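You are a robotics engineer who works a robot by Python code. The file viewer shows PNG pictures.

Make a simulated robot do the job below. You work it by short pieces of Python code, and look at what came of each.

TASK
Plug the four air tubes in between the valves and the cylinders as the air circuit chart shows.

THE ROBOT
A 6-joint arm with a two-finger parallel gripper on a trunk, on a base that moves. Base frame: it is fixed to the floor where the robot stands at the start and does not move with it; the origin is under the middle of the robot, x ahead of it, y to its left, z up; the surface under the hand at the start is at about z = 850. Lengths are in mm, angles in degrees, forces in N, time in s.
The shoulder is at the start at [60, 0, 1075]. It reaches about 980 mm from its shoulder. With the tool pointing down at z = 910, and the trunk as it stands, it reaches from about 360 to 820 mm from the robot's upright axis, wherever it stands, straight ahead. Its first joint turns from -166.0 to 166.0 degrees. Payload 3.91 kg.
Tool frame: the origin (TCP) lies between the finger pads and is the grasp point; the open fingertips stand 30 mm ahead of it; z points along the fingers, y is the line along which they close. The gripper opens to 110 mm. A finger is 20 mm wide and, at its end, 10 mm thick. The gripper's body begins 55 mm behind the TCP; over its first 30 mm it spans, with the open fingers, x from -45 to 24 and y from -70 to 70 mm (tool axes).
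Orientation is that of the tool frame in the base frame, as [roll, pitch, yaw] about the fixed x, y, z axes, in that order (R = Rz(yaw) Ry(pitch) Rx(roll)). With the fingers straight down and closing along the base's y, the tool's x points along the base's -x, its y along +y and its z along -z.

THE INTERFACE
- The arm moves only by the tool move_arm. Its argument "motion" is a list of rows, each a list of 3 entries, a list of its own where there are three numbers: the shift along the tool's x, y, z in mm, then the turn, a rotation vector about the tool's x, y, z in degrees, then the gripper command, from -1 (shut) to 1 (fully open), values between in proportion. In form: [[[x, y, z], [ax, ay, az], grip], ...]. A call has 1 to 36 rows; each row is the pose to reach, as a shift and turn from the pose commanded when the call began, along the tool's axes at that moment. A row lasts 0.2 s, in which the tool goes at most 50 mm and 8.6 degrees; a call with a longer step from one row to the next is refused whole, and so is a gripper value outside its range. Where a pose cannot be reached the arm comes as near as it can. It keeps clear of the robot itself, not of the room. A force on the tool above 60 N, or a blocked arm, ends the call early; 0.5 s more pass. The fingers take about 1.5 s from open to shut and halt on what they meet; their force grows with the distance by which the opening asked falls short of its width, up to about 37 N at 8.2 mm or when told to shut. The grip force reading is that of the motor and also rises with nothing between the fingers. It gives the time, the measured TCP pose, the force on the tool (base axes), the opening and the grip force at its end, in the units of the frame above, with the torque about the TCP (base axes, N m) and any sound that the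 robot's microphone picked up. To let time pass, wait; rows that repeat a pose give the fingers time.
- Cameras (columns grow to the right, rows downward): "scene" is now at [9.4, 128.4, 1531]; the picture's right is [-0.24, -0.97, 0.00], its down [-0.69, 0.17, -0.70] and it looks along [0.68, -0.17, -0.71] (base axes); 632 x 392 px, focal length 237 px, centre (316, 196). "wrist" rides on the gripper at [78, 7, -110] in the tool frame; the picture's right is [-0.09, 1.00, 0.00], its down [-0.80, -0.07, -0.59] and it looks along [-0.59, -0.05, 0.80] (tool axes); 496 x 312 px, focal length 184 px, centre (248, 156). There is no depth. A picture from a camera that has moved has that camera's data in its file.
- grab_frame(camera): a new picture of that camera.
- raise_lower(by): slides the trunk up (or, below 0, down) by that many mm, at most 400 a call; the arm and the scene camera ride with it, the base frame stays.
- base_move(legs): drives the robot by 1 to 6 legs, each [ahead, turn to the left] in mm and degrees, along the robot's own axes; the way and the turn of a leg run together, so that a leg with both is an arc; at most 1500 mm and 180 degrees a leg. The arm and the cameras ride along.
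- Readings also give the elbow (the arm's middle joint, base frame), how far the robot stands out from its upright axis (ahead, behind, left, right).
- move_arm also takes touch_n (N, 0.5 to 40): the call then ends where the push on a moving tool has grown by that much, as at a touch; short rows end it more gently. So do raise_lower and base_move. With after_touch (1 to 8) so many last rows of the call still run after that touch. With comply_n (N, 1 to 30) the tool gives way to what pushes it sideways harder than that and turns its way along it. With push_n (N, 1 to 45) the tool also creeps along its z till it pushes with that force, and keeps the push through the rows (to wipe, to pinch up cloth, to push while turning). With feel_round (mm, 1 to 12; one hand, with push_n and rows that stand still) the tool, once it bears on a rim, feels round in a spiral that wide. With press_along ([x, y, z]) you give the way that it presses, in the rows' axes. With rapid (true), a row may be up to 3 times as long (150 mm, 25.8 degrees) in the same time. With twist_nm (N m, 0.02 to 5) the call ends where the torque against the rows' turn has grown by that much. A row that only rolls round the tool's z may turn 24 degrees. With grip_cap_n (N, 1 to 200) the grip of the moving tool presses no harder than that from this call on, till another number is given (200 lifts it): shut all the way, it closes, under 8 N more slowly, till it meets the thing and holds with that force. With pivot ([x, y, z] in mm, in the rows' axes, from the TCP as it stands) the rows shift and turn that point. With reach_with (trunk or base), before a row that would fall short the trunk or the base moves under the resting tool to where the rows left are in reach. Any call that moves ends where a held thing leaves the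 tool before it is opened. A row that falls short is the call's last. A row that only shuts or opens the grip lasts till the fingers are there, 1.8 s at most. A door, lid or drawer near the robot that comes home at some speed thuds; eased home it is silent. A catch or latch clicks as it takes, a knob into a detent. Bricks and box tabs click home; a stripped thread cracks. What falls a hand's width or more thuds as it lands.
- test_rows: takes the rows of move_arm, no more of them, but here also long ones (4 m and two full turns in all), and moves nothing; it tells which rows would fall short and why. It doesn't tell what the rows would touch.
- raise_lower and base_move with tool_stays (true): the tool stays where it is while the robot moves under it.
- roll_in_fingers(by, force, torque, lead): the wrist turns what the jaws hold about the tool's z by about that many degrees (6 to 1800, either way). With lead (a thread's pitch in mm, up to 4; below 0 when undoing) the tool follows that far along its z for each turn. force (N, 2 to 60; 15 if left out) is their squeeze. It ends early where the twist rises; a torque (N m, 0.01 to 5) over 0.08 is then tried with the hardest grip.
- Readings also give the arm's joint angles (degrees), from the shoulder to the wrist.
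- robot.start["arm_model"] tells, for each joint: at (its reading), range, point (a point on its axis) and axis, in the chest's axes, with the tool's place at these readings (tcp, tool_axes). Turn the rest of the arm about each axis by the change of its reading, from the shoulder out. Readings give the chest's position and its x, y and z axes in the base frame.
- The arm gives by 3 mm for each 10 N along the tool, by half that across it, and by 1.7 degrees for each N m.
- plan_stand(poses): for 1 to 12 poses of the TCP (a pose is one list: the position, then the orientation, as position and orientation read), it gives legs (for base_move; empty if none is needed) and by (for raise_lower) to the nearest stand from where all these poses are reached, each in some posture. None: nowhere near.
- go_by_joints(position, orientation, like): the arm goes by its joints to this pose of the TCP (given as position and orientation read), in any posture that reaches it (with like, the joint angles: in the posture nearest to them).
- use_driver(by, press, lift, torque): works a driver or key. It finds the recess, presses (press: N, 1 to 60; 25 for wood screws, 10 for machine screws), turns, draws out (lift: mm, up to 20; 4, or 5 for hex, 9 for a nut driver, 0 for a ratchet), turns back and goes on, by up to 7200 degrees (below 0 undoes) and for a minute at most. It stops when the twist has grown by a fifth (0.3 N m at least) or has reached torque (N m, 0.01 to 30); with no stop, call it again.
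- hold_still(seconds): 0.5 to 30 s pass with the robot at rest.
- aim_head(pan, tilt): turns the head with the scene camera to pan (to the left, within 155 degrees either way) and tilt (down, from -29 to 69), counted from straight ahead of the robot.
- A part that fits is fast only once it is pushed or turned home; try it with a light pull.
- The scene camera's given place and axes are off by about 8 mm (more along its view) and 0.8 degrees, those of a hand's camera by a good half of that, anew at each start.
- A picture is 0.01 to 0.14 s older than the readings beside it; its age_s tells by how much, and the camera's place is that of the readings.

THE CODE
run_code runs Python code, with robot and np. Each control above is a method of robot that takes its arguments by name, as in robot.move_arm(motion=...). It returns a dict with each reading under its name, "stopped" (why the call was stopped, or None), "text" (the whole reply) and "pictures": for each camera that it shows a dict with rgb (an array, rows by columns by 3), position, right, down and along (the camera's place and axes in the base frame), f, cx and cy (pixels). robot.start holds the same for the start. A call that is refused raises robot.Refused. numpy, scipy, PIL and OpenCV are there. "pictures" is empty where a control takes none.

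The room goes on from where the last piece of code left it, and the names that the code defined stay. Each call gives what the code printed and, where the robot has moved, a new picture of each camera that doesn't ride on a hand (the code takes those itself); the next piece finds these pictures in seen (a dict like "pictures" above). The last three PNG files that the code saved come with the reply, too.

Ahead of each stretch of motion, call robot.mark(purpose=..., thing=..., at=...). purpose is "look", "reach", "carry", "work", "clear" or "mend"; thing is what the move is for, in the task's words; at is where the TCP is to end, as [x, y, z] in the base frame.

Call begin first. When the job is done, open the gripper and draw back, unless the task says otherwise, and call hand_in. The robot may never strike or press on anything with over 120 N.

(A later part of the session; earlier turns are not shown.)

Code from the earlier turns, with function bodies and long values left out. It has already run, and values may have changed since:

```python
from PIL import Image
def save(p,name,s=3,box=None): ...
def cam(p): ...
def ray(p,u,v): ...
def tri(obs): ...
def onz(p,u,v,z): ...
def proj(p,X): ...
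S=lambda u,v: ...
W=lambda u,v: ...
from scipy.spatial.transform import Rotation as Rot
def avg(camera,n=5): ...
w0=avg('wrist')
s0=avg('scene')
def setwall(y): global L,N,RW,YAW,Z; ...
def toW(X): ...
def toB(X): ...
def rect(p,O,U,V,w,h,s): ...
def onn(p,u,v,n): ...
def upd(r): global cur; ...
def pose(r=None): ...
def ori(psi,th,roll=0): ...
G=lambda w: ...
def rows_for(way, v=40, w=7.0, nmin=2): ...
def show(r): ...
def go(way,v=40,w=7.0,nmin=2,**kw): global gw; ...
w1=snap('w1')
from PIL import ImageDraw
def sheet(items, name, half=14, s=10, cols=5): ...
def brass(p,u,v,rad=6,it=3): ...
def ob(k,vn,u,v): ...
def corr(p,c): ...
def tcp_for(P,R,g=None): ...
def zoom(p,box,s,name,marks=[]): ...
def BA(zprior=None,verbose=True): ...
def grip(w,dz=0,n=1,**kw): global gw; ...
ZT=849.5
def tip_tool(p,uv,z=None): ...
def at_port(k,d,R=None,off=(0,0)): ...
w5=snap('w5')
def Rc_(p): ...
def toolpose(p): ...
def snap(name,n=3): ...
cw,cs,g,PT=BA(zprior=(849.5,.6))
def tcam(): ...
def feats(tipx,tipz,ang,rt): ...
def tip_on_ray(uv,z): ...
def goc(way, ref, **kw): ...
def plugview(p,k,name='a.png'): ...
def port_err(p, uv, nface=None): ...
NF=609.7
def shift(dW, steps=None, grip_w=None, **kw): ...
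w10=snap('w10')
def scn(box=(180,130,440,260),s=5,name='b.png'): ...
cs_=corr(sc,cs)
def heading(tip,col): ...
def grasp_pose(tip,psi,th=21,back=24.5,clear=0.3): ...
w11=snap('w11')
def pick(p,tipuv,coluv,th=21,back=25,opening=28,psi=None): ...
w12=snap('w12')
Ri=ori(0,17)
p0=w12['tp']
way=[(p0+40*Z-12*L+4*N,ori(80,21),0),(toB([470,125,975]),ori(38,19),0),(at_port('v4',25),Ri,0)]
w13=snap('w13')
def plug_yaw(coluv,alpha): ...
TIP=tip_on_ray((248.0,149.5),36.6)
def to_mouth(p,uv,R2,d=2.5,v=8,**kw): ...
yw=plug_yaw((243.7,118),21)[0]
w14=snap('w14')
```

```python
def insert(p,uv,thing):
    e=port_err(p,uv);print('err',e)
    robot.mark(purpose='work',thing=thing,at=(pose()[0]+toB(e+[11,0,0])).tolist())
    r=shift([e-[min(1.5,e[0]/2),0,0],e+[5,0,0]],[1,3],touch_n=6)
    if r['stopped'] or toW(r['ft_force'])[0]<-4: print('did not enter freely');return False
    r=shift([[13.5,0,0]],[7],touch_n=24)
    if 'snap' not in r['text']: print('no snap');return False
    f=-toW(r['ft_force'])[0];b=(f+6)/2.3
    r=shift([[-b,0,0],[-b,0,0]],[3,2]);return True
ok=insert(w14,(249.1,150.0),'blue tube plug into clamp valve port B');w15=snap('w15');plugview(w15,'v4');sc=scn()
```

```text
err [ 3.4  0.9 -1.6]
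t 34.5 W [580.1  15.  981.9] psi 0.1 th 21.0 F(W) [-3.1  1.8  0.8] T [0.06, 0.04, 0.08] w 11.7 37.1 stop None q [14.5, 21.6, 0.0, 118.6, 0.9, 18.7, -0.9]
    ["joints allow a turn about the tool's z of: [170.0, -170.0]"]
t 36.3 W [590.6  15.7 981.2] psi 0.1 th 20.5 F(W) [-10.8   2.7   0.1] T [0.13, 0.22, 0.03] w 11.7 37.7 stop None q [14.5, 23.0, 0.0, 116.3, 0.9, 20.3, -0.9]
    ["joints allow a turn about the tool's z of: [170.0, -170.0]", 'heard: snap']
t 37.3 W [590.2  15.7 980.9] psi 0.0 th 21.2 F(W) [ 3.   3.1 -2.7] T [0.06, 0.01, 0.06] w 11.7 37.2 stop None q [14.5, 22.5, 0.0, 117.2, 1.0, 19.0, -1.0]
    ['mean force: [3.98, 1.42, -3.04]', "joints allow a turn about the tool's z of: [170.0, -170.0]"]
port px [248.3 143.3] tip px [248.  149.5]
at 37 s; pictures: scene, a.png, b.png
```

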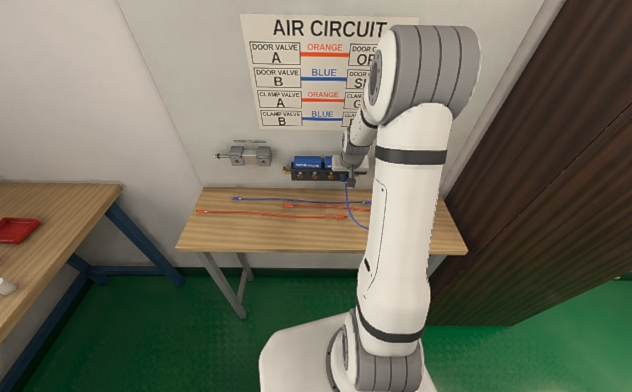

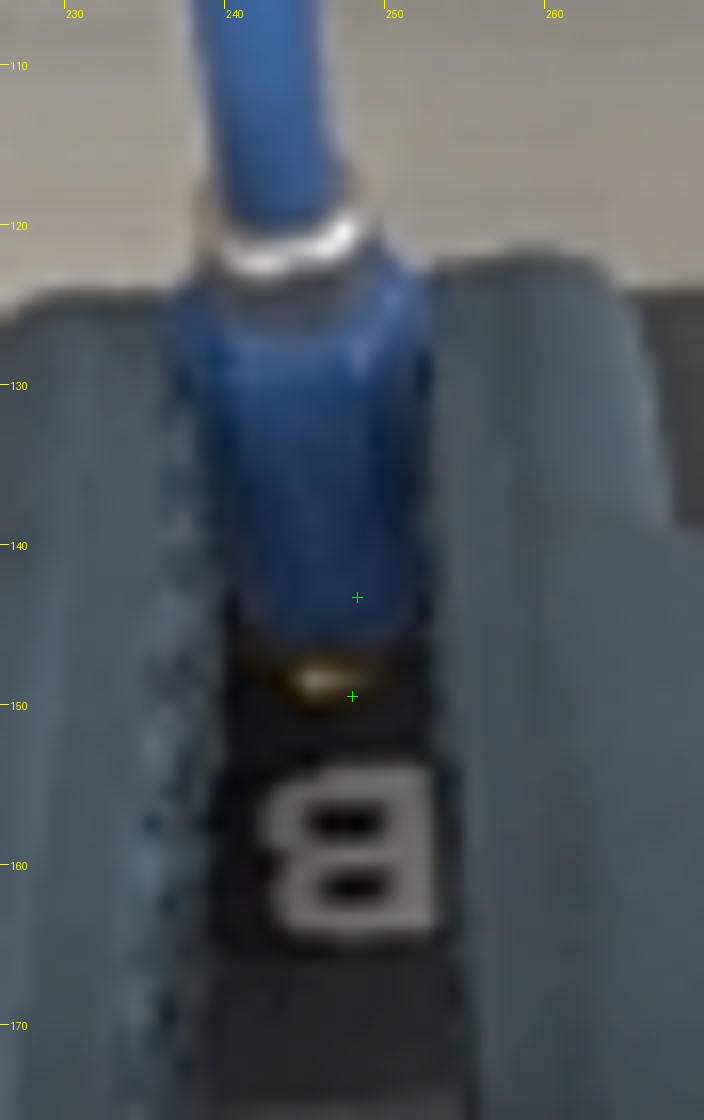

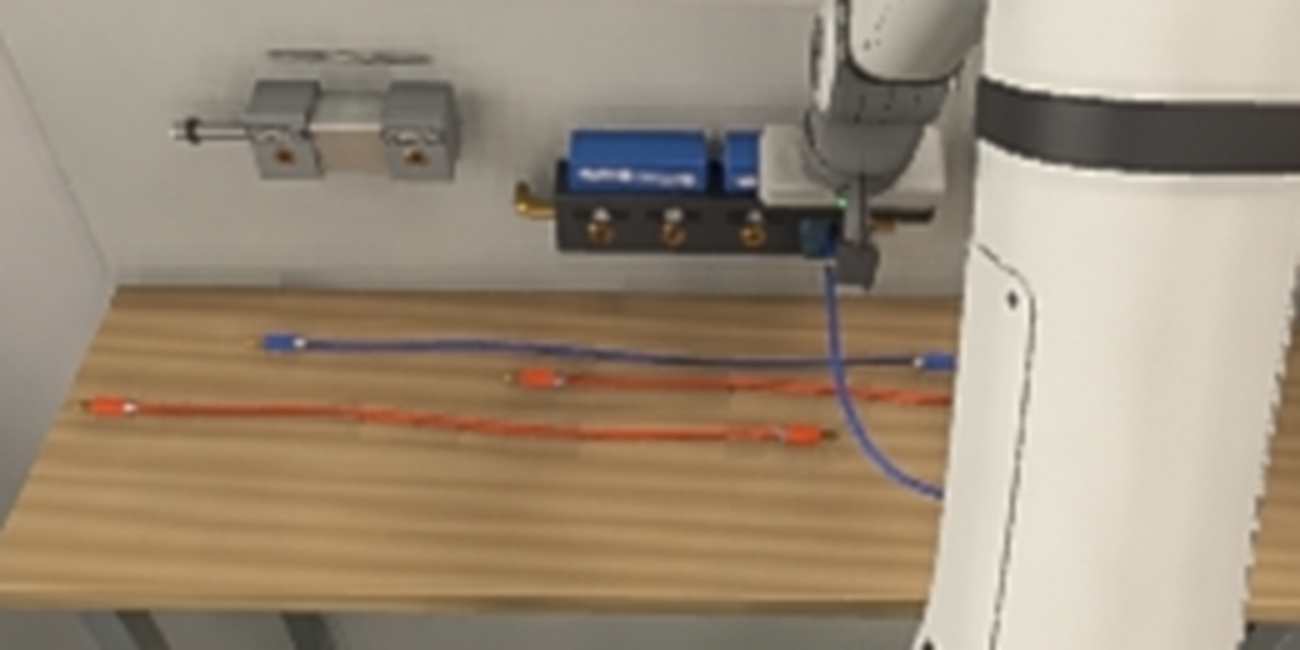

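```python
import time
from scipy.optimize import minimize
NS=24;L0=477/NS
def rod_init(A,B):
    A=np.array(A,float);B=np.array(B,float);d=(B-A)/np.linalg.norm(B-A);return np.array([A+d*L0*i for i in range(-1,NS+3)])
def rod_step(X,C,a,lam,mu,wp,C2=None,a2=None,it=3):
    # X[0],X[1] clamped (held plug: C collar, a stem direction); last two segments: free plug
    X=X.copy();X[1]=C;X[0]=C+a*L0;n=len(X);m=np.ones(n)*L0;m[-3:]+=wp/3;EI=lam**3
    kb=np.ones(n-2)*EI/L0**3;kb[-1]*=20;kb[-2]*=2;rad=np.ones(n)*3.;rad[-3:]=5.5
    fix=np.zeros(n,bool);fix[:2]=1
    if C2 is not None: X[-3]=C2;X[-2]=C2+a2*L0;X[-1]=C2+2*a2*L0;fix[-3:]=1
    Xp=X.copy();ks=400.;kc=30.
    on=(X[:,0]>375)&(X[:,1]<578)&(X[:,1]>-378)&(X[:,2]>ZT-8)
    for _ in range(it):
        Nf=kc*np.maximum(0,ZT+rad-X[:,2])*on
        def f(y):
            Y=X.copy();Y[~fix]=y.reshape(-1,3);g_=np.zeros_like(Y)
            e=np.diff(Y,axis=0);l=np.linalg.norm(e,axis=1);E=.5*ks*((l-L0)**2).sum();t=(ks*(l-L0)/l)[:,None]*e;g_[1:]+=t;g_[:-1]-=t
            b=Y[2:]-2*Y[1:-1]+Y[:-2];E+=.5*(kb*(b**2).sum(1)).sum();t=kb[:,None]*b;g_[2:]+=t;g_[1:-1]-=2*t;g_[:-2]+=t
            E+=(m*(Y[:,2]-850)).sum();g_[:,2]+=m
            p=np.maximum(0,ZT+rad-Y[:,2])*on;E+=.5*kc*(p**2).sum();g_[:,2]-=kc*p
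            p=np.maximum(0,Y[:,0]-650);E+=.5*kc*(p**2).sum();g_[:,0]+=kc*p
            d=(Y-Xp)[:,:2];s=np.sqrt((d**2).sum(1)+.04);E+=(mu*Nf*s).sum();g_[:,:2]+=(mu*Nf/s)[:,None]*d
            return E,g_[~fix].ravel()
        s=minimize(f,X[~fix].ravel(),jac=True,method='L-BFGS-B',options=dict(maxiter=250,maxcor=20));X[~fix]=s.x.reshape(-1,3)
    return X
def adir(psi,el): p,e=np.radians([psi,el]);return np.array([np.cos(p)*np.cos(e),np.sin(p)*np.cos(e),np.sin(e)])
def rod_run(X,path,lam,mu,wp,step=14,log=None):
    # path rows: n,l,z of the grip point, psi, elevation
    path=np.array(path,float)
    for A,B in zip(path[:-1],path[1:]):
        k=int(np.ceil(max(np.linalg.norm((B-A)[:3])/step,np.abs(B-A)[3:].max()/7)))
        for i in range(1,k+1):
            q=A+(B-A)*i/k;a=adir(q[3],q[4]);X=rod_step(X,q[:3]-16*a,a,lam,mu,wp,it=2)
        if log is not None: log.append(X.copy())
    return X
def tail(X): d=X[-1]-X[-3];return X[-2].round(0).tolist(),round(np.degrees(np.arctan2(d[1],d[0]))),round(np.degrees(np.arcsin(d[2]/np.linalg.norm(d))))
path1=[[460,-132,855,-90,0],[465,-132,900,-82,0],[510,-122,993,-30,6],[550,-107,1022,0,11],[597,-107,1022,0,0]]
o=Image.fromarray(w10['rgb']);t0=time.time()
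bg=Image.open('b.png').copy();d=ImageDraw.Draw(bg)
for lam,mu,wp,colr in [(70,.7,60,'red'),(100,.7,60,'green'),(130,.7,60,'yellow')]:
    X=rod_run(rod_init([460,-116,855],[462,361,855]),path1,lam,mu,wp);print(lam,tail(X),time.time()-t0)
    uv=np.array([proj(cs_,toB(x)) for x in X]);d.line([((u-180)*5,(v-130)*5) for u,v in uv],fill=colr)
for u,v in [(1023,200),(1018,270),(985,335),(935,398),(860,445),(760,481),(650,508),(560,520),(483,520)]: d.ellipse([u-4,v-4,u+4,v+4],outline='white')
bg.save('c.png')
```

```text
70 ([462.0, 314.0, 853.0], 93, 1) 1.7404704093933105
100 ([460.0, 306.0, 853.0], 92, 1) 4.10418438911438
130 ([455.0, 297.0, 853.0], 90, 2) 6.502148628234863
at 37 s; pictures: c.png
```

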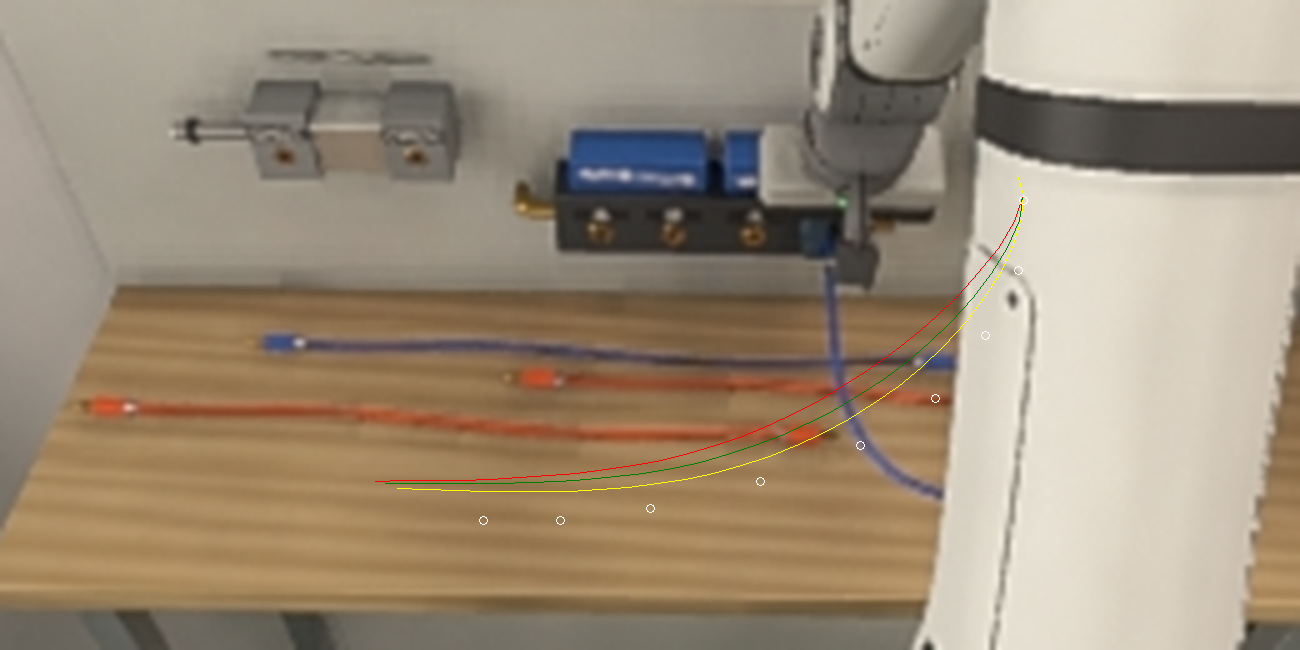

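```python
bg=Image.open('b.png').copy();d=ImageDraw.Draw(bg)
for lam,mu,wp,colr in [(130,.3,60,'red'),(160,.7,60,'green'),(160,.4,150,'yellow'),(190,.7,200,'cyan'),(220,.8,300,'magenta')]:
    X=rod_run(rod_init([460,-116,855],[462,361,855]),path1,lam,mu,wp,step=9);t1=tail(X)
    uv=np.array([proj(cs_,toB(x)) for x in X]);d.line([((u-180)*5,(v-130)*5) for u,v in uv],fill=colr)
    # both ends plugged
    Y=X.copy();a=adir(0,0);C=np.array([570,-107,1022.])
    for s in np.linspace(0,1,25)[1:]:
        Y=rod_step(Y,C,a,lam,mu,wp,C2=X[-3]*(1-s)+s*np.array([570,17,955.]),a2=adir(90*(1-s),0),it=2)
    uv=np.array([proj(cs_,toB(x)) for x in Y]);d.line([((u-180)*5,(v-130)*5) for u,v in uv],fill=colr)
    print(lam,mu,wp,t1,'apex',Y[np.argmin(Y[:,0])])
for u,v in [(1023,200),(1018,270),(985,335),(935,398),(860,445),(760,481),(650,508),(560,520),(483,520)]: d.ellipse([u-4,v-4,u+4,v+4],outline='white')
bg.save('c.png')
```

```text
130 0.3 60 ([440.0, 275.0, 853.0], 90, 2) apex [407.9 -73.3 891.9]
160 0.7 60 ([444.0, 287.0, 853.0], 89, 1) apex [390.7 -62.7 930.5]
160 0.4 150 ([437.0, 280.0, 852.0], 89, 0) apex [390.7 -62.6 930.6]
190 0.7 200 ([438.0, 293.0, 851.0], 88, -6) apex [388.1 -55.2 953.5]
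220 0.8 300 ([433.0, 294.0, 851.0], 87, -11) apex [391.  -50.9 966.4]
at 37 s; pictures: c.png
```

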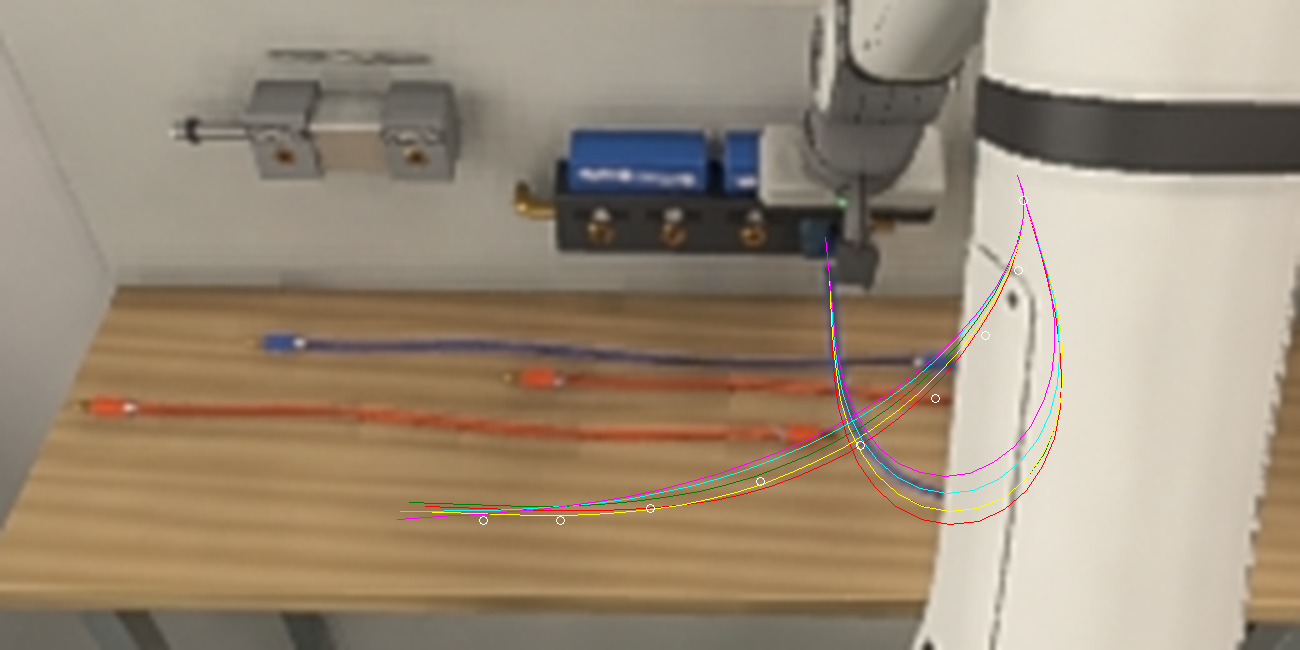

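```python
PAR=(180,.33,130)
def topview(curves,name='c.png'):
    s=1.3;im=Image.new('RGB',(int(1100*s),int(400*s)+330),'white');d=ImageDraw.Draw(im)
    f=lambda n,l:((680-l)*s,(680-n)*s)
    d.rectangle([*f(655,578),*f(375,-378)],outline='brown');d.rectangle([*f(655,215),*f(610,-18)],outline='black')
    for l in(304,394,-107,-197): d.rectangle([*f(655,l+22),*f(610,l-22)],outline='gray')
    for X,c in curves:
        d.line([f(x[0],x[1]) for x in X],fill=c,width=3);d.line([f(x[0],x[1]) for x in X[-3:]],fill=c,width=10)
        d.line([((680-x[1])*s,im.height-10-(x[2]-850)*.8) for x in X],fill=c,width=2)
    im.save(name)
X=rod_run(rod_init([460,-116,855],[462,361,855]),path1,*PAR,step=9);print('check',tail(X))
o1_0=rod_init([525,527,855],[505,43,855]);b2_0=rod_init([591,418,855],[578,-67,855]);o2_0=rod_init([538,-268,855],[558,214,855])
A=rod_run(o2_0,[[538,-281,855,-90,0],[538,-275,900,-82,0],[530,-225,1000,-30,0],[550,-197,1022,0,0],[597,-197,1022,0,0]],*PAR,step=9);print('o2 R->GRIP',tail(A))
cur_=[(o1_0,'orange'),(b2_0,'blue'),(A,'red')]
for l,c in[(304,'cyan'),(394,'purple')]:
    B=rod_run(b2_0,[[591,431,855,88,0],[570,435,890,75,0],[520,l+20,1000,30,0],[550,l,1022,0,0],[597,l,1022,0,0]],*PAR,step=9);print('b2 direct',l,tail(B));cur_.append((B,c))
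topview(cur_)
```

```text
check ([403.0, 265.0, 851.0], 91, -2)
o2 R->GRIP ([490.0, 175.0, 851.0], 74, 0)
b2 direct 304 ([530.0, -60.0, 852.0], -65, 0)
b2 direct 394 ([478.0, 20.0, 851.0], -76, -1)
at 37 s; pictures: c.png
```

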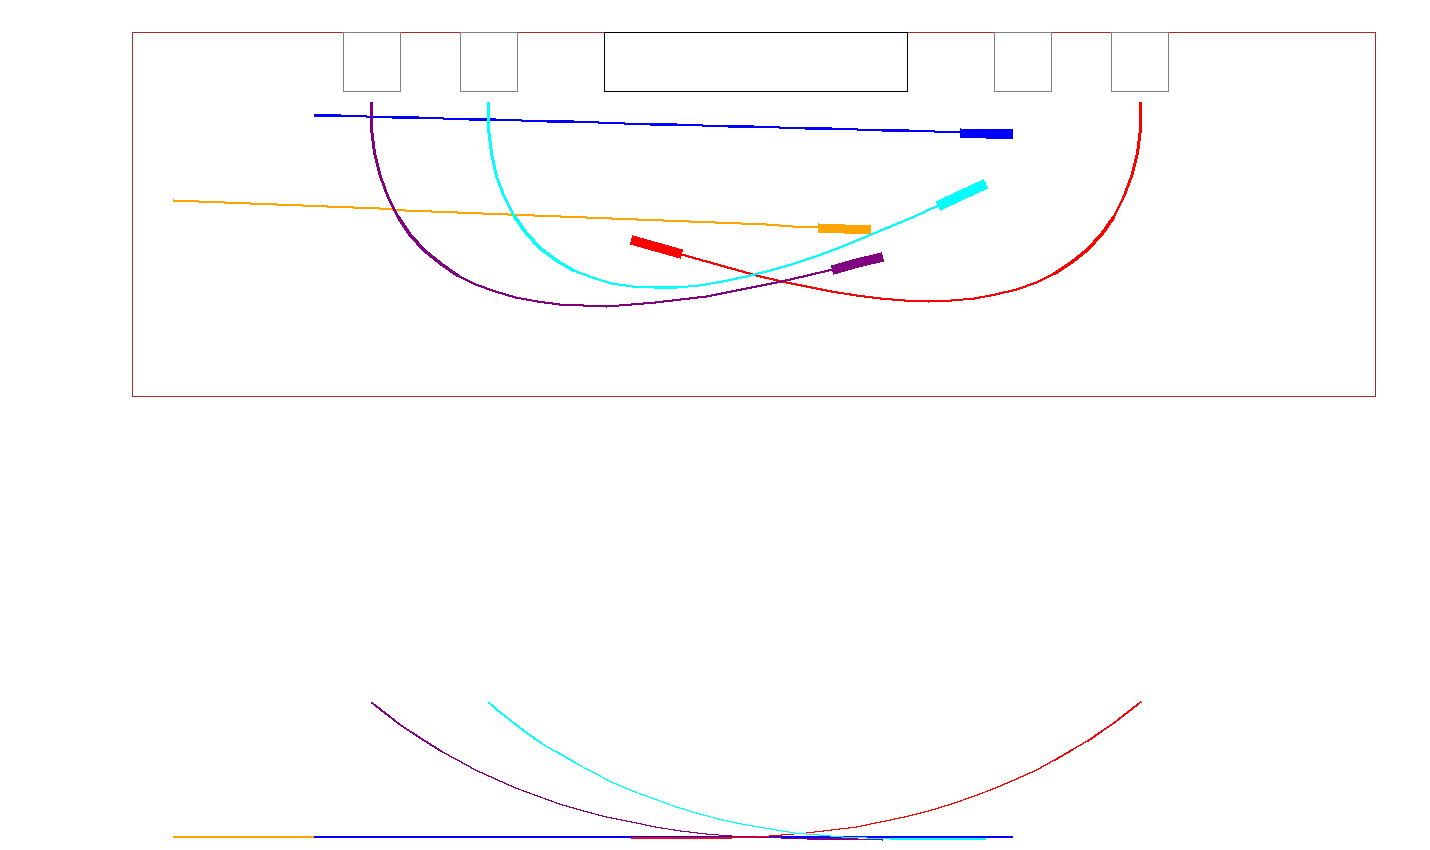

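```python
tc=tcam()
def onx(p,u,v,x):
    o,d=ray(p,u,v);return o+d*(x-o[0])/d[0]
for uv in[(340,590),(1130,537)]: print('rail low',tip_on_ray((uv[0]/3,uv[1]/3),-55))
for uv in[(248,715),(1228,657),(265,738),(1205,678)]: print('x=22',onx(tc,uv[0]/3,uv[1]/3,22))
c=corr(w13,cw)
for nm,uv in dict(bl=(1285,409),tl=(1390,541),solL=(1392,637)).items(): print(nm,onn(c,uv[0]/3,uv[1]/3,611.5))
c1=corr(w1,cw);c5=corr(w5,cw);c0=corr(w0,cw)
print('elbow',[(toW(x),e) for x,e in [tri([(c1,1385/3,225/3),(c,1368/3,492/3)])]])
print('sol',[(toW(x),e) for x,e in [tri([(c1,1355/3,323/3),(c,1392/3,637/3)])]])
print('cyl',[onn(c5,u/3,v/3,611.5) for u,v in[(476,481),(577,475),(455,580)]],[onn(c1,u/3,v/3,611.5) for u,v in[(735,463),(675,478),(735,543)]],onn(c5,345/3,568/3,632))
print('left cyl',[onn(cs_,180+u/5,130+v/5,611.5) for u,v in[(260,178),(250,118),(450,183),(447,120)]],onn(cs_,180+172/5,130+130/5,632))
for k in['cl1','cl2']:print(k,toW(PT[k]))
print('o2L',[toW(onz(c,u/3,v/3,855)) for u,v in[(1368,135),(1258,144)]],'b2 hose',[toW(onz(c,u/3,v/3,852.5)) for u,v in[(1250,224),(1380,216),(1480,204)]])
Image.fromarray(rect(corr(w1,cw),toB([611.5,300,1060]),-L,-Z,550,160,2.5)).save('a.png')
```

```text
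rail low [ 22.7 -55.9 -55. ]
rail low [ 22.2  55.9 -55. ]
x=22 [ 22.  -56.7 -73.5]
x=22 [ 22.   56.  -73.7]
x=22 [ 22.  -52.5 -76.5]
x=22 [ 22.   52.1 -76. ]
bl [611.5 213.5 934.9]
tl [611.5 212.2 988.7]
solL [ 611.5  193.  1017. ]
elbow [(array([632.8, 242.7, 959.5]), [0.0, 0.0])]
sol [(array([ 619.2,  201.8, 1014.2]), [0.8, 0.8])]
cyl [array([ 611.5, -218.9, 1000.6]), array([ 611.5, -177. , 1001.5]), array([ 611.5, -217.1, 1043.3])] [array([ 611.5,  -85.2, 1001.1]), array([ 611.5, -127.5,  999.6]), array([ 611.5,  -87.8, 1052.1])] [ 632.  -279.4 1025.3]
left cyl [array([ 611.5,  416.2, 1001.6]), array([ 611.5,  410.3, 1052.9]), array([611.5, 283.9, 999.6]), array([ 611.5,  279. , 1053.7])] [ 632.   476.3 1026.4]
cl1 [ 609.6  303.7 1023.4]
cl2 [ 609.5  393.6 1022.6]
o2L [array([556.5, 252.4, 855. ]), array([555.9, 213.3, 855. ])] b2 hose [array([590.4, 234. , 852.5]), array([592.2, 287.5, 852.5]), array([590.9, 325.8, 852.5])]
at 37 s; pictures: a.png
```

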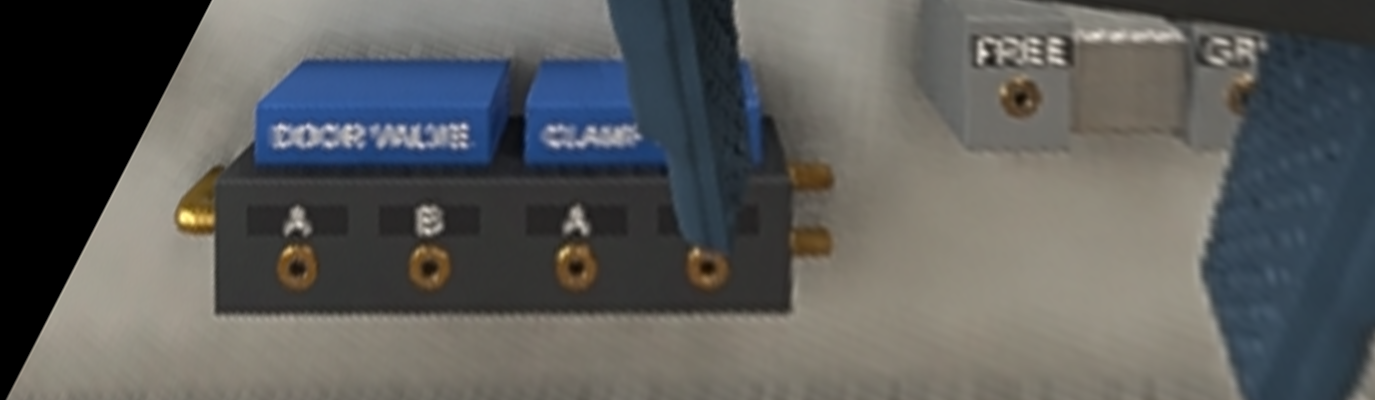

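```python
cs0=corr(s0,cs);tp,tR=w0['tp'],w0['tR']
im=Image.fromarray(s0['rgb']).crop((290,0,390,160)).resize((800,1280),Image.BICUBIC);d=ImageDraw.Draw(im)
def pl(P,col,close=True):
    uv=[proj(cs0,tp+tR@np.array(x,float)) for x in P];uv=[((u-290)*8,v*8) for u,v in uv];d.line(uv+([uv[0]] if close else []),fill=col)
for z,cl in[(-55,'red'),(-75,'yellow'),(-105,'green'),(-120,'cyan')]: pl([(24,-56,z),(24,56,z),(-45,56,z),(-45,-56,z)],cl)
for z,rr in[(-135,35),(-170,35),(-205,45)]: pl([(rr*np.cos(t),rr*np.sin(t),z) for t in np.linspace(0,6.28,30)],'magenta')
pl([(10,55,30),(10,65,30),(10,65,-55)],'white',False);pl([(10,-55,30),(10,-65,30),(10,-65,-55)],'white',False);pl([(78,5,-110),(78,9,-110)],'red')
im.save('a.png')
```

```text
at 37 s; pictures: a.png
```

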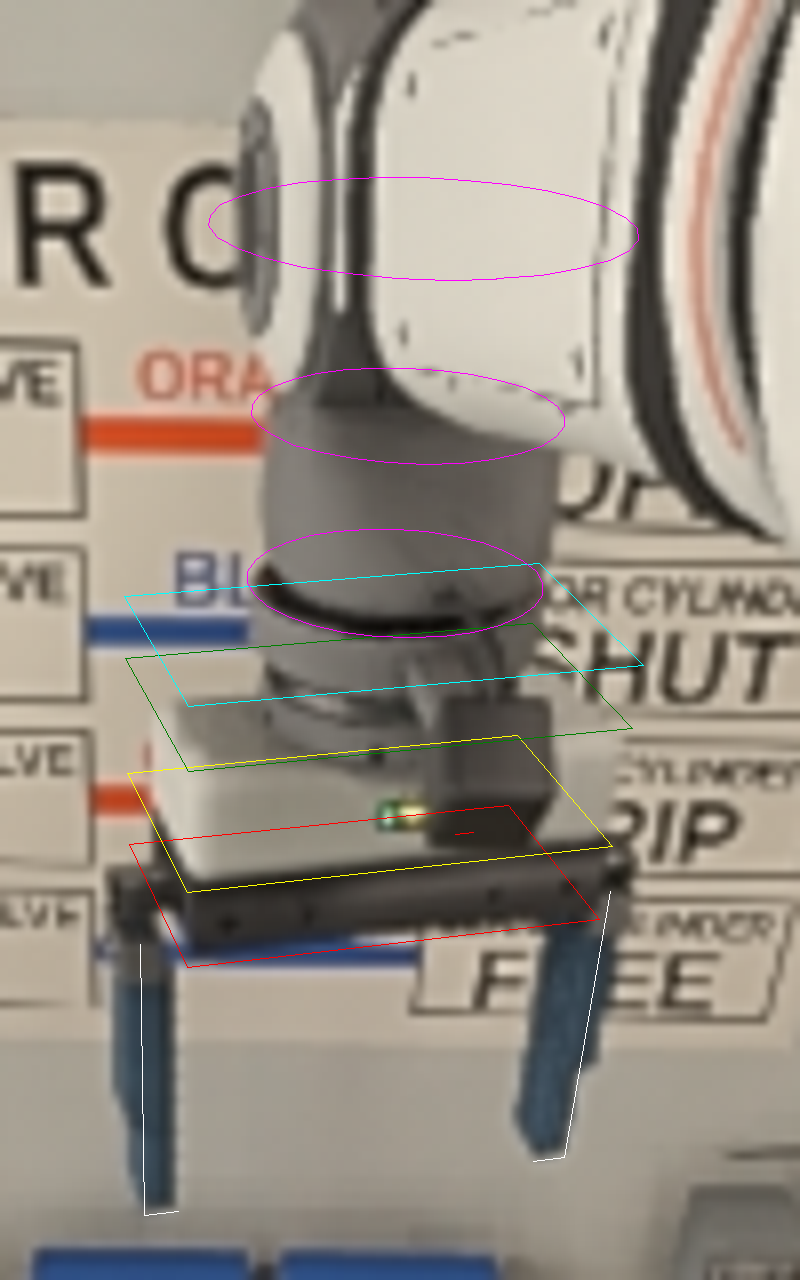

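```python
def boxpts(x,y,z,n=7):
    g_=np.array(np.meshgrid(np.linspace(*x,n),np.linspace(*y,n),np.linspace(*z,n))).reshape(3,-1).T;return g_
tt=np.linspace(0,2*np.pi,24,endpoint=False)
HP={'body':boxpts((-45,24),(-57,57),(-105,-55),9),'flange':np.array([(37*np.cos(t),37*np.sin(t),z) for t in tt for z in np.linspace(-175,-105,8)]),
 'wrist':np.array([(56*np.cos(t)*np.cos(e),56*np.sin(t)*np.cos(e),-205+56*np.sin(e)) for t in tt for e in np.linspace(-1.4,1.4,9)]),'cam':boxpts((60,98),(-10,24),(-135,-95),4)}
OB={'wall':((655,700),(-500,600),(800,1600)),'block':((609.5,656),(-18,214),(934,990)),'sol':((615,656),(-5,203),(990,1018)),'elbow':((625,656),(214,248),(950,970)),
 'lcyl':((609.5,656),(280,417),(999,1054)),'lrod':((624,640),(417,478),(1016,1032)),'rcyl':((609.5,656),(-220,-84),(999,1054)),'rrod':((624,640),(-282,-220),(1016,1032))}
hoses={}
def clear(T,R,w=30):
    H=dict(HP);H['fing']=np.vstack([boxpts((-10,10),(s*w/2,s*(w/2+(10 if z[1]>0 else 16))),z,3) for s in(-1,1) for z in[(0,30),(-55,0)]])
    out=[]
    for hn,P in H.items():
        Q=toW(T+P@R.T)
        for on,b in OB.items():
            b=np.array(b,float);dd=np.maximum(b[:,0]-Q,Q-b[:,1]);dist=np.where((dd<0).all(1),dd.max(1),np.linalg.norm(np.maximum(dd,0),axis=1));out.append((round(float(dist.min()),1),hn,on))
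        for on,X in hoses.items():
            out.append((round(float(np.linalg.norm(Q[:,None]-X[None],axis=2).min())-4,1),hn,on))
    return sorted(out)[:3]
def gpose(Gw,psi,th,roll,w,clr=.3):
    R=ori(psi,th,roll);c=np.array([[x,y,30] for x in(-10,10) for y in(-w/2-8,w/2+8)]);low=(c@R.T)[:,2].min()
    T=toB(Gw)-R@[0,0,28.5];T[2]=ZT+clr-low;return T,R,((c@R.T)[:,2]+T[2]-ZT).round(1)
for psi,roll,off,w in[(90,0,0,24),(86,0,8,36),(86,2,8,36),(86,-2,8,36),(84,-2,6,32),(82,-3,4,28)]:
    T,R,h=gpose([557-off,227,855],psi,21,roll,w);print('o2L',psi,roll,off,w,clear(T,R,w),h)
for psi,th,roll,off,w in[(88,21,0,0,24),(88,21,0,18,56),(82,21,0,18,56),(82,24,0,20,60),(80,21,-2,16,52),(80,21,-4,8,36),(76,24,-4,8,36),(78,21,-7,3,24)]:
    T,R,h=gpose([591-off,431,855],psi,th,roll,w);print('b2L',psi,th,roll,off,w,clear(T,R,w),h)
```

```text
o2L 90 0 0 24 [(-4.5, 'body', 'block'), (2.4, 'body', 'sol'), (11.0, 'body', 'elbow')] [7.5 7.5 0.3 0.3]
o2L 86 0 8 36 [(4.3, 'body', 'block'), (10.7, 'body', 'sol'), (18.3, 'body', 'elbow')] [7.5 7.5 0.3 0.3]
o2L 86 2 8 36 [(-0.1, 'body', 'block'), (6.3, 'body', 'sol'), (14.9, 'body', 'elbow')] [7.5 9.3 0.3 2.1]
o2L 86 -2 8 36 [(7.5, 'body', 'block'), (15.4, 'body', 'sol'), (21.6, 'body', 'elbow')] [9.3 7.5 2.1 0.3]
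o2L 84 -2 6 32 [(5.9, 'body', 'block'), (14.3, 'body', 'sol'), (19.3, 'body', 'elbow')] [9.1 7.5 2.  0.3]
o2L 82 -3 4 28 [(5.5, 'body', 'block'), (15.1, 'body', 'sol'), (18.8, 'body', 'elbow')] [9.8 7.5 2.6 0.3]
b2L 88 21 0 0 24 [(-18.9, 'wrist', 'lcyl'), (-16.3, 'flange', 'lcyl'), (6.5, 'body', 'lcyl')] [7.5 7.5 0.3 0.3]
b2L 88 21 0 18 56 [(-5.5, 'wrist', 'lcyl'), (1.6, 'flange', 'lcyl'), (6.5, 'body', 'lcyl')] [7.5 7.5 0.3 0.3]
b2L 82 21 0 18 56 [(-1.4, 'wrist', 'lcyl'), (3.5, 'body', 'lcyl'), (7.5, 'flange', 'lcyl')] [7.5 7.5 0.3 0.3]
b2L 82 24 0 20 60 [(-1.5, 'wrist', 'lcyl'), (3.5, 'body', 'lcyl'), (10.6, 'flange', 'lcyl')] [8.4 8.4 0.3 0.3]
b2L 80 21 -2 16 52 [(0.4, 'body', 'lcyl'), (4.8, 'wrist', 'lcyl'), (12.3, 'flange', 'lcyl')] [9.8 7.5 2.7 0.3]
b2L 80 21 -4 8 36 [(0.1, 'body', 'lcyl'), (5.6, 'wrist', 'lcyl'), (8.7, 'flange', 'lcyl')] [11.1  7.4  3.9  0.3]
b2L 76 24 -4 8 36 [(-1.9, 'body', 'lcyl'), (10.1, 'wrist', 'lcyl'), (13.9, 'flange', 'lcyl')] [12.   8.4  3.9  0.3]
b2L 78 21 -7 3 24 [(-1.8, 'body', 'lcyl'), (12.1, 'flange', 'lcyl'), (12.2, 'body', 'lrod')] [12.3  7.4  5.2  0.3]
at 37 s; pictures: none, as the robot has not moved
```

```python
PAR=(180,.43,130)
o2r=rod_init([557,214,855],[538,-268,855]);lg=[]
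A=rod_run(o2r,[[557,227,855,90,0],[549,227,855,85,0],[535,220,900,76,0],[520,165,942,38,0],[552,70,955,0,0],[597,70,955,0,0]],*PAR,step=9,log=lg);print('o2 L->v3',tail(A))
for X in lg: i=np.argmin(np.abs(X[:,1]-17));print(X[i])
robot.mark(purpose='clear',thing='blue tube plug in clamp valve port B',at=(pose()[0]+35*Z-20*N).tolist())
r=shift([[1.5,0,-.5]],[1],grip_w=28);gw=28
T,Rg,h=gpose([549,227,855],85,21,-1,36)
p0,R0=pose();Tp=T+40*Z-12*N-6*L
way=[(p0+35*Z-22*N,R0,28),(toB([520,130,1020]),ori(35,21),34),(toB([525,200,965]),ori(75,21),36),(Tp,Rg,36)]
def check(way,v=40,w=7.):
    rows=rows_for(way,v,w);p,R=pose();out=[]
    for s,a,g_ in rows: out.append(clear(p+R@np.array(s),R@Rot.from_rotvec(a,degrees=True).as_matrix(),(g_+1)*55)[0])
    print(len(rows),out);print(robot.test_rows(motion=rows)['text']);return min(out)[0]
if check(way)>2:
    robot.mark(purpose='reach',thing='rear orange tube, left plug',at=T.tolist())
    r=go(way);w16=snap('w16');save(w16,'a.png',3);zoom(w16,(205,80,275,140),14,'b.png')
```

```text
o2 L->v3 ([537.0, -293.0, 853.0], -56, 1)
[546.3  14.3 851.7]
[522.1  11.6 862.9]
[444.6  25.2 895. ]
[432.   14.3 908.1]
[470.2  18.6 910.5]
t 38.1 W [588.1  14.7 980.7] psi 0.0 th 21.2 F(W) [ 0.8  0.  -0.1] T [0.0, 0.01, 0.03] w 28.5 0.0 stop None q [14.5, 22.5, 0.0, 117.3, 0.9, 18.9, -0.9]
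    ["joints allow a turn about the tool's z of: [170.0, -170.0]"]
16 [(14.9, 'fing', 'block'), (24.2, 'fing', 'block'), (29.5, 'fing', 'block'), (36.3, 'fing', 'block'), (43.9, 'fing', 'block'), (51.1, 'fing', 'block'), (56.5, 'fing', 'block'), (58.9, 'fing', 'block'), (59.5, 'fing', 'block'), (59.0, 'fing', 'block'), (57.7, 'fing', 'block'), (48.8, 'body', 'sol'), (38.5, 'body', 'sol'), (31.1, 'body', 'sol'), (25.3, 'body', 'block'), (17.6, 'body', 'block')]
every row is in reach
t 41.8 W [536.7 211.9 921.8] psi 85.0 th 20.6 F(W) [-2.1  0.7  0.6] T [-0.03, 0.02, -0.01] w 35.5 0.1 stop None q [-0.6, 31.8, 0.0, 113.3, 37.4, 32.2, -101.3]
    ["joints allow a turn about the tool's z of: [270.0, -70.0]"]
at 42 s; pictures: scene, a.png, b.png
```

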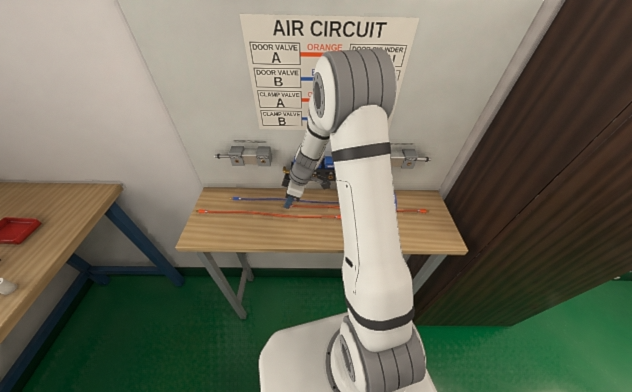

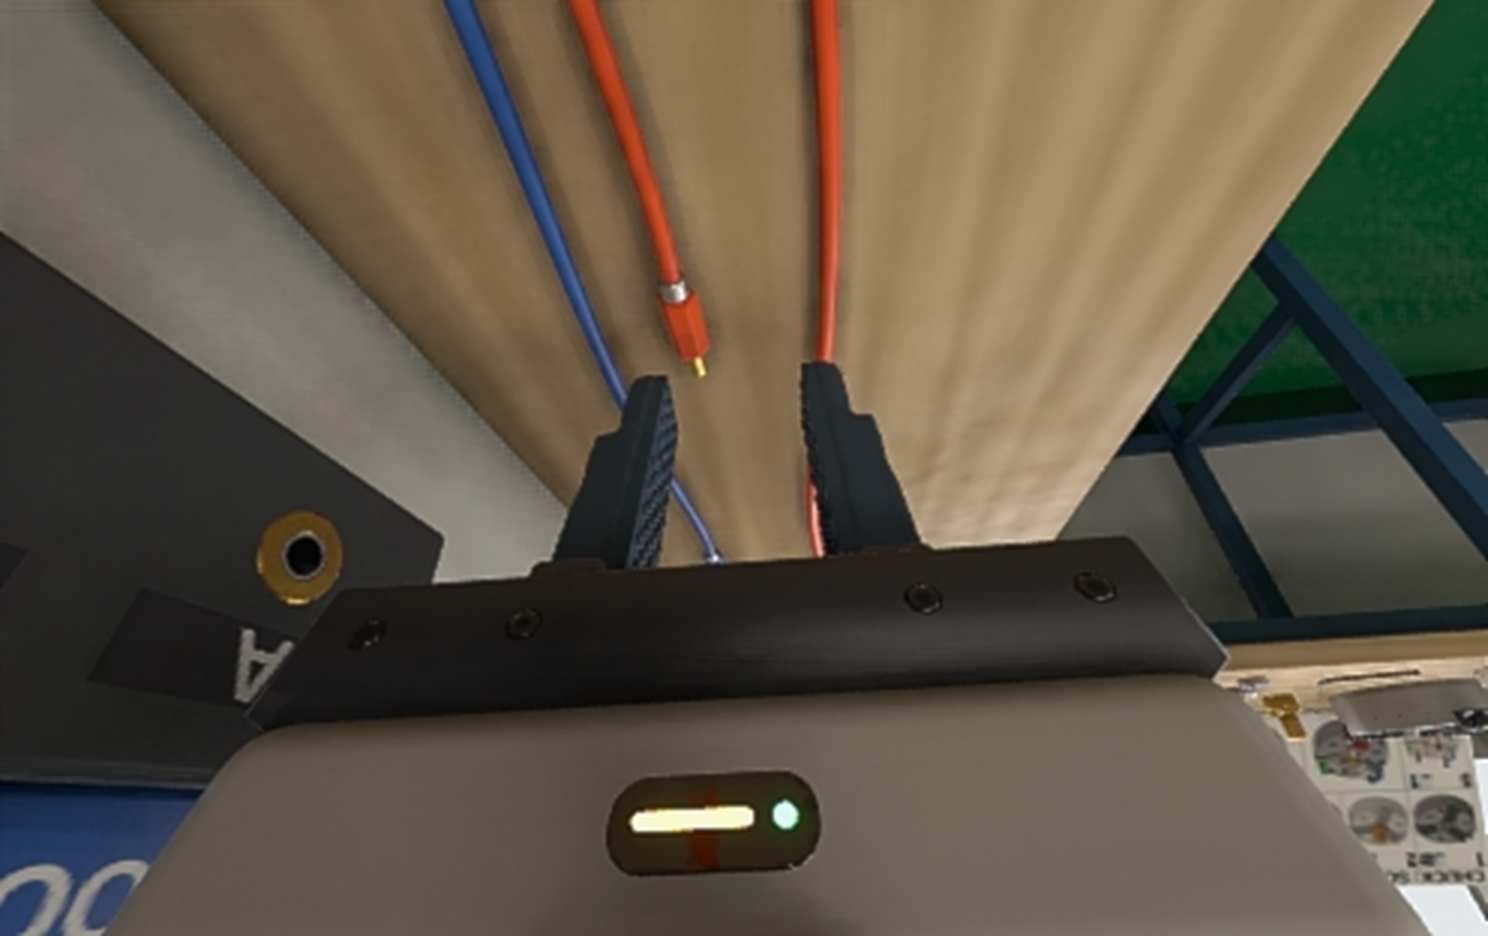

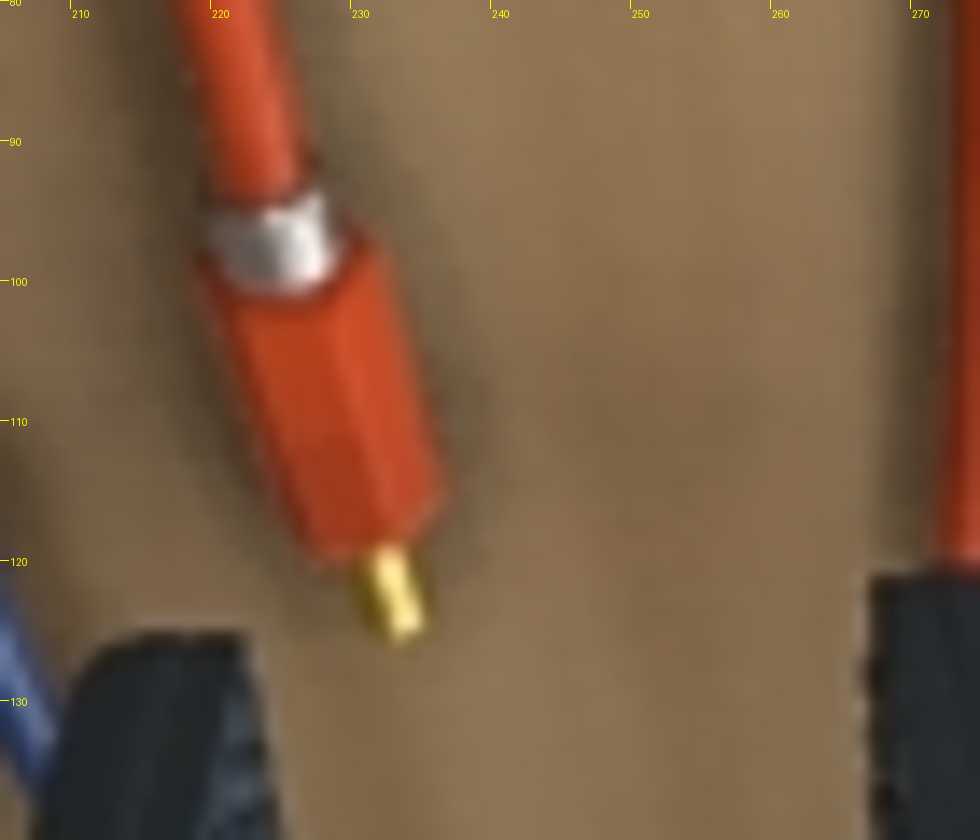

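```python
c=corr(w16,cw)
tip=onz(c,233.5,123.8,855);col=onz(c,224.6,95.7,855);print(toW(tip),toW(col),heading(tip,col))
print('o1',toW(onz(c,275.3,115,852.5)),'b2',toW(onz(c,203,125,852.5)))
print('v1 pred',proj(c,PT['v1']),'seen',300/3,557/3,onn(c,100.2,185.7,609.7))
x,e=tri([(c,100.2,185.7),(corr(w13,cw),*brass(w13,1218/3,457/3,rad=12))]);print(toW(x),e)
print(toW(w16['tp']),toW(w16['rp']))
```

```text
[557.  250.8 855. ] [556.2 211.7 855. ] 88.93219071622885
o1 [510.1 248.7 852.5] b2 [592.2 248.7 852.5]
v1 pred [104.3 186.9] seen 100.0 185.66666666666666 [609.7 177.2 955.6]
[608.1 176.3 956.4] [0.4, 0.4]
[537.4 212.7 922.4] [536.7 211.9 921.8]
at 42 s; pictures: none, as the robot has not moved
```

```python
T,Rg,h=gpose([548.6,225.3,855],85.5,21,-1,38);print(clear(T,Rg,38),toW(T))
r=goc([(T+14*Z,Rg,38),(T+6*Z,Rg,38),(T-3*Z,Rg,38)],w16,v=6,touch_n=3)
w17=snap('w17');zoom(w17,(205,100,285,170),12,'a.png');print(toW(w17['tp']))
```

```text
[(6.2, 'body', 'block'), (13.6, 'body', 'sol'), (20.3, 'body', 'elbow')] [547.3 215.2 881.9]
t 44.5 W [545.9 215.  882.7] psi 85.7 th 21.1 F(W) [ 1.2 -0.2  1.5] T [-0.02, 0.04, 0.0] w 37.4 0.1 stop stopped in row 9: the force on the tool changed by as much as was asked; the commanded pose now lies on the row's line, as far along as the tool got q [-0.3, 37.2, 0.0, 111.6, 42.1, 29.9, -107.7]
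    ["joints allow a turn about the tool's z of: [280.0, -60.0]", "stopped in row 9: the force on the tool changed by as much as was asked; the commanded pose now lies on the row's line, as far along as the tool got"]
[547.1 213.4 881.4]
at 44 s; pictures: scene, a.png
```

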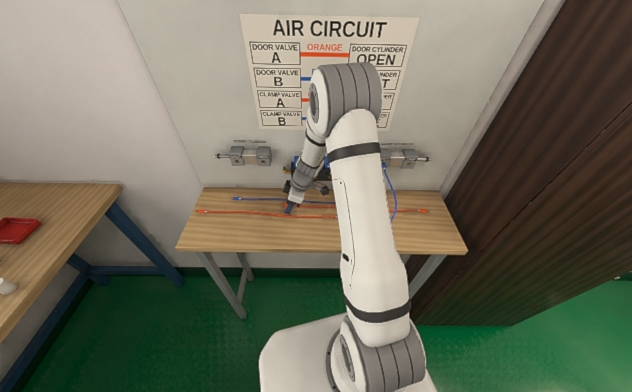

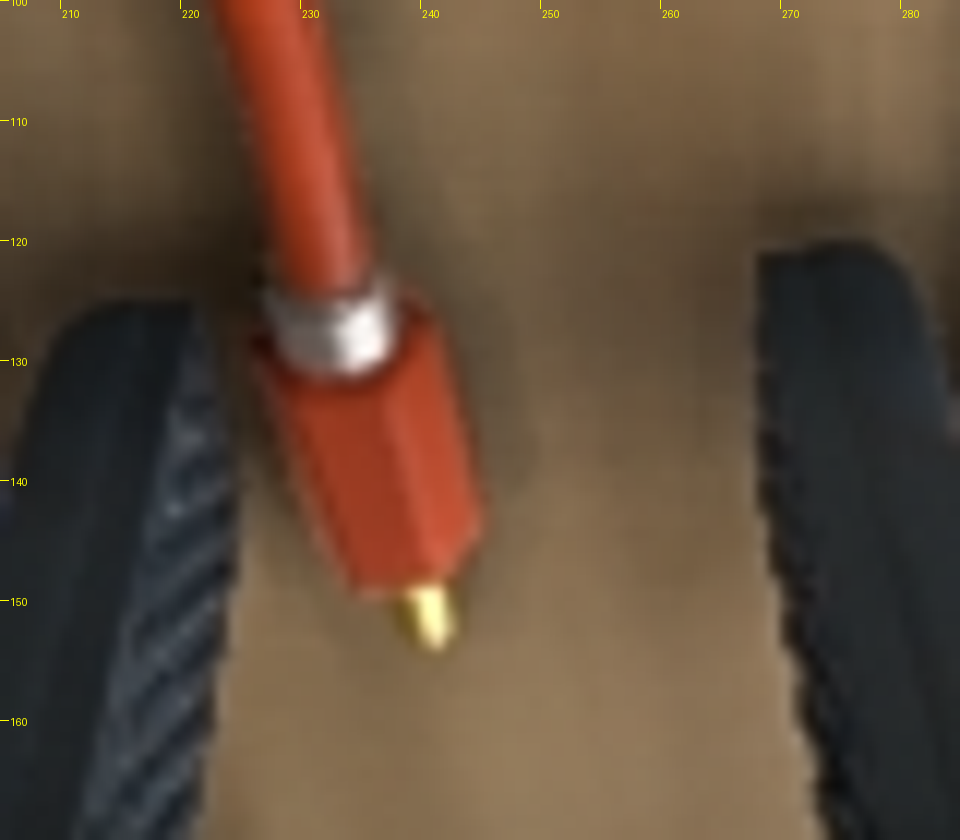

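```python
r=grip(0);w18=snap('w18');plugview(w18,'v3')
```

```text
t 45.2 W [545.9 215.  882.6] psi 85.8 th 21.0 F(W) [ 0.1 -0.4  0.3] T [0.0, 0.0, 0.03] w 11.2 36.9 stop None q [-0.3, 37.3, 0.0, 111.6, 42.1, 29.9, -107.7]
    ['mean force: [-0.07, -0.11, 0.58]', "joints allow a turn about the tool's z of: [280.0, -60.0]"]
port px [1092.7  235. ] tip px [248.  149.5]
at 45 s; pictures: scene, a.png
```

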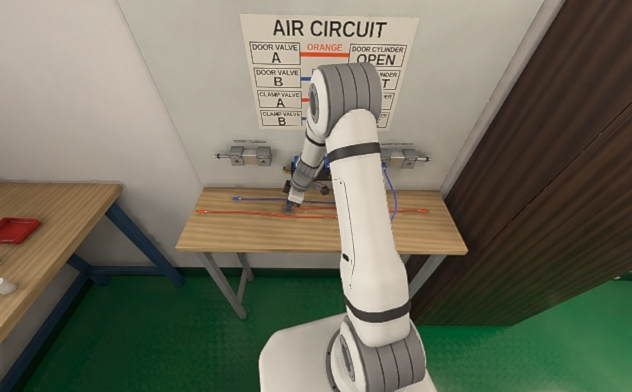

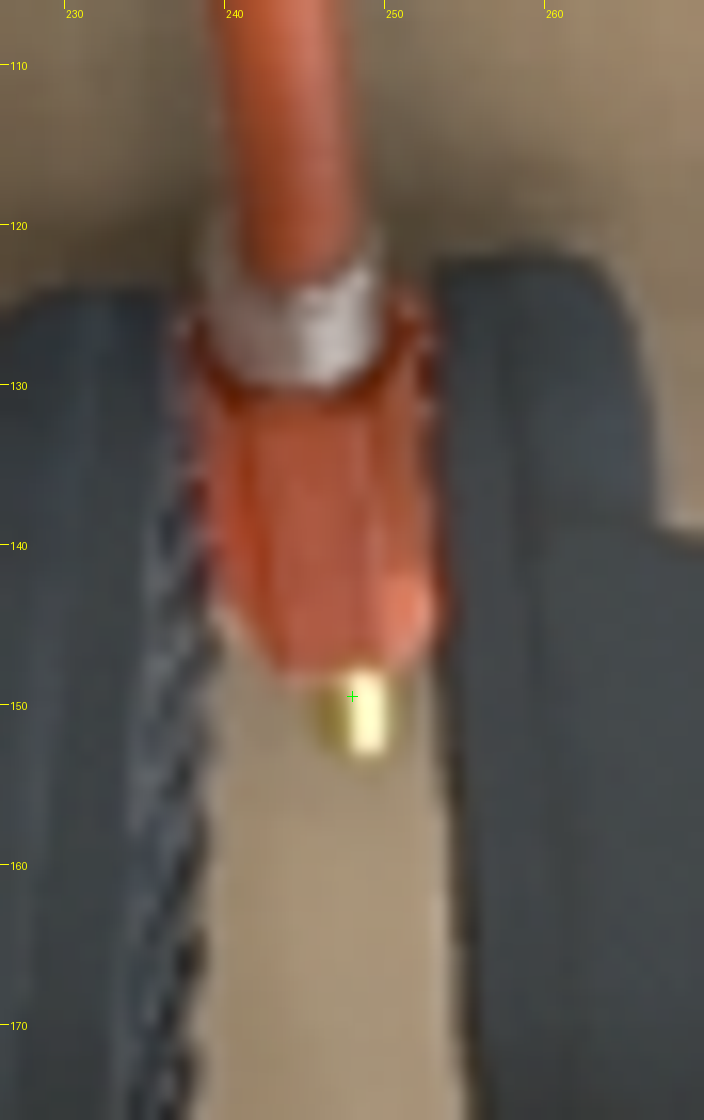

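```python
TIP=tip_on_ray((248.2,151.4),36.7);print(TIP,tip_tool(w18,(248.2,151.4)))
GP=np.array([0,0,28.])
def gw_(n,l,z,psi,th=21,o=0): R=ori(psi,th);return (toB([n,l,z])-R@GP,R,o)
Ri=ori(0,19)
way=[gw_(535,221,895,77),gw_(520,168,942,38,20),(at_port('v3',25,off=(-1.5,0)),Ri,0)]
if check(way,32,6.5)>3:
    robot.mark(purpose='carry',thing='orange tube plug to clamp valve port A',at=at_port('v3',-10).tolist())
    r=goc(way,w18,v=32,w=6.5);w19=snap('w19');save(w19,'b.png',3);plugview(w19,'v3')
```

```text
[-24.    0.3  36.7] [-24.6   0.3  37.6]
16 [(12.6, 'body', 'block'), (17.1, 'body', 'block'), (21.5, 'body', 'block'), (30.2, 'body', 'block'), (35.9, 'body', 'sol'), (41.0, 'body', 'sol'), (46.0, 'body', 'sol'), (50.0, 'body', 'sol'), (52.4, 'body', 'sol'), (54.0, 'body', 'sol'), (55.1, 'body', 'sol'), (55.6, 'body', 'sol'), (55.2, 'body', 'sol'), (51.1, 'fing', 'block'), (45.3, 'fing', 'block'), (40.0, 'fing', 'block')]
every row is in reach
t 48.9 W [550.1  65.7 983.4] psi 0.2 th 19.2 F(W) [-0.  -0.7 -0.6] T [-0.01, -0.02, 0.0] w 11.1 37.1 stop None q [7.6, 19.0, 0.0, 122.0, -6.1, 20.0, 11.9]
    ["joints allow a turn about the tool's z of: [160.0, -180.0]"]
port px [252.3 163.3] tip px [248.2 151.4]
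at 49 s; pictures: scene, b.png, a.png
```

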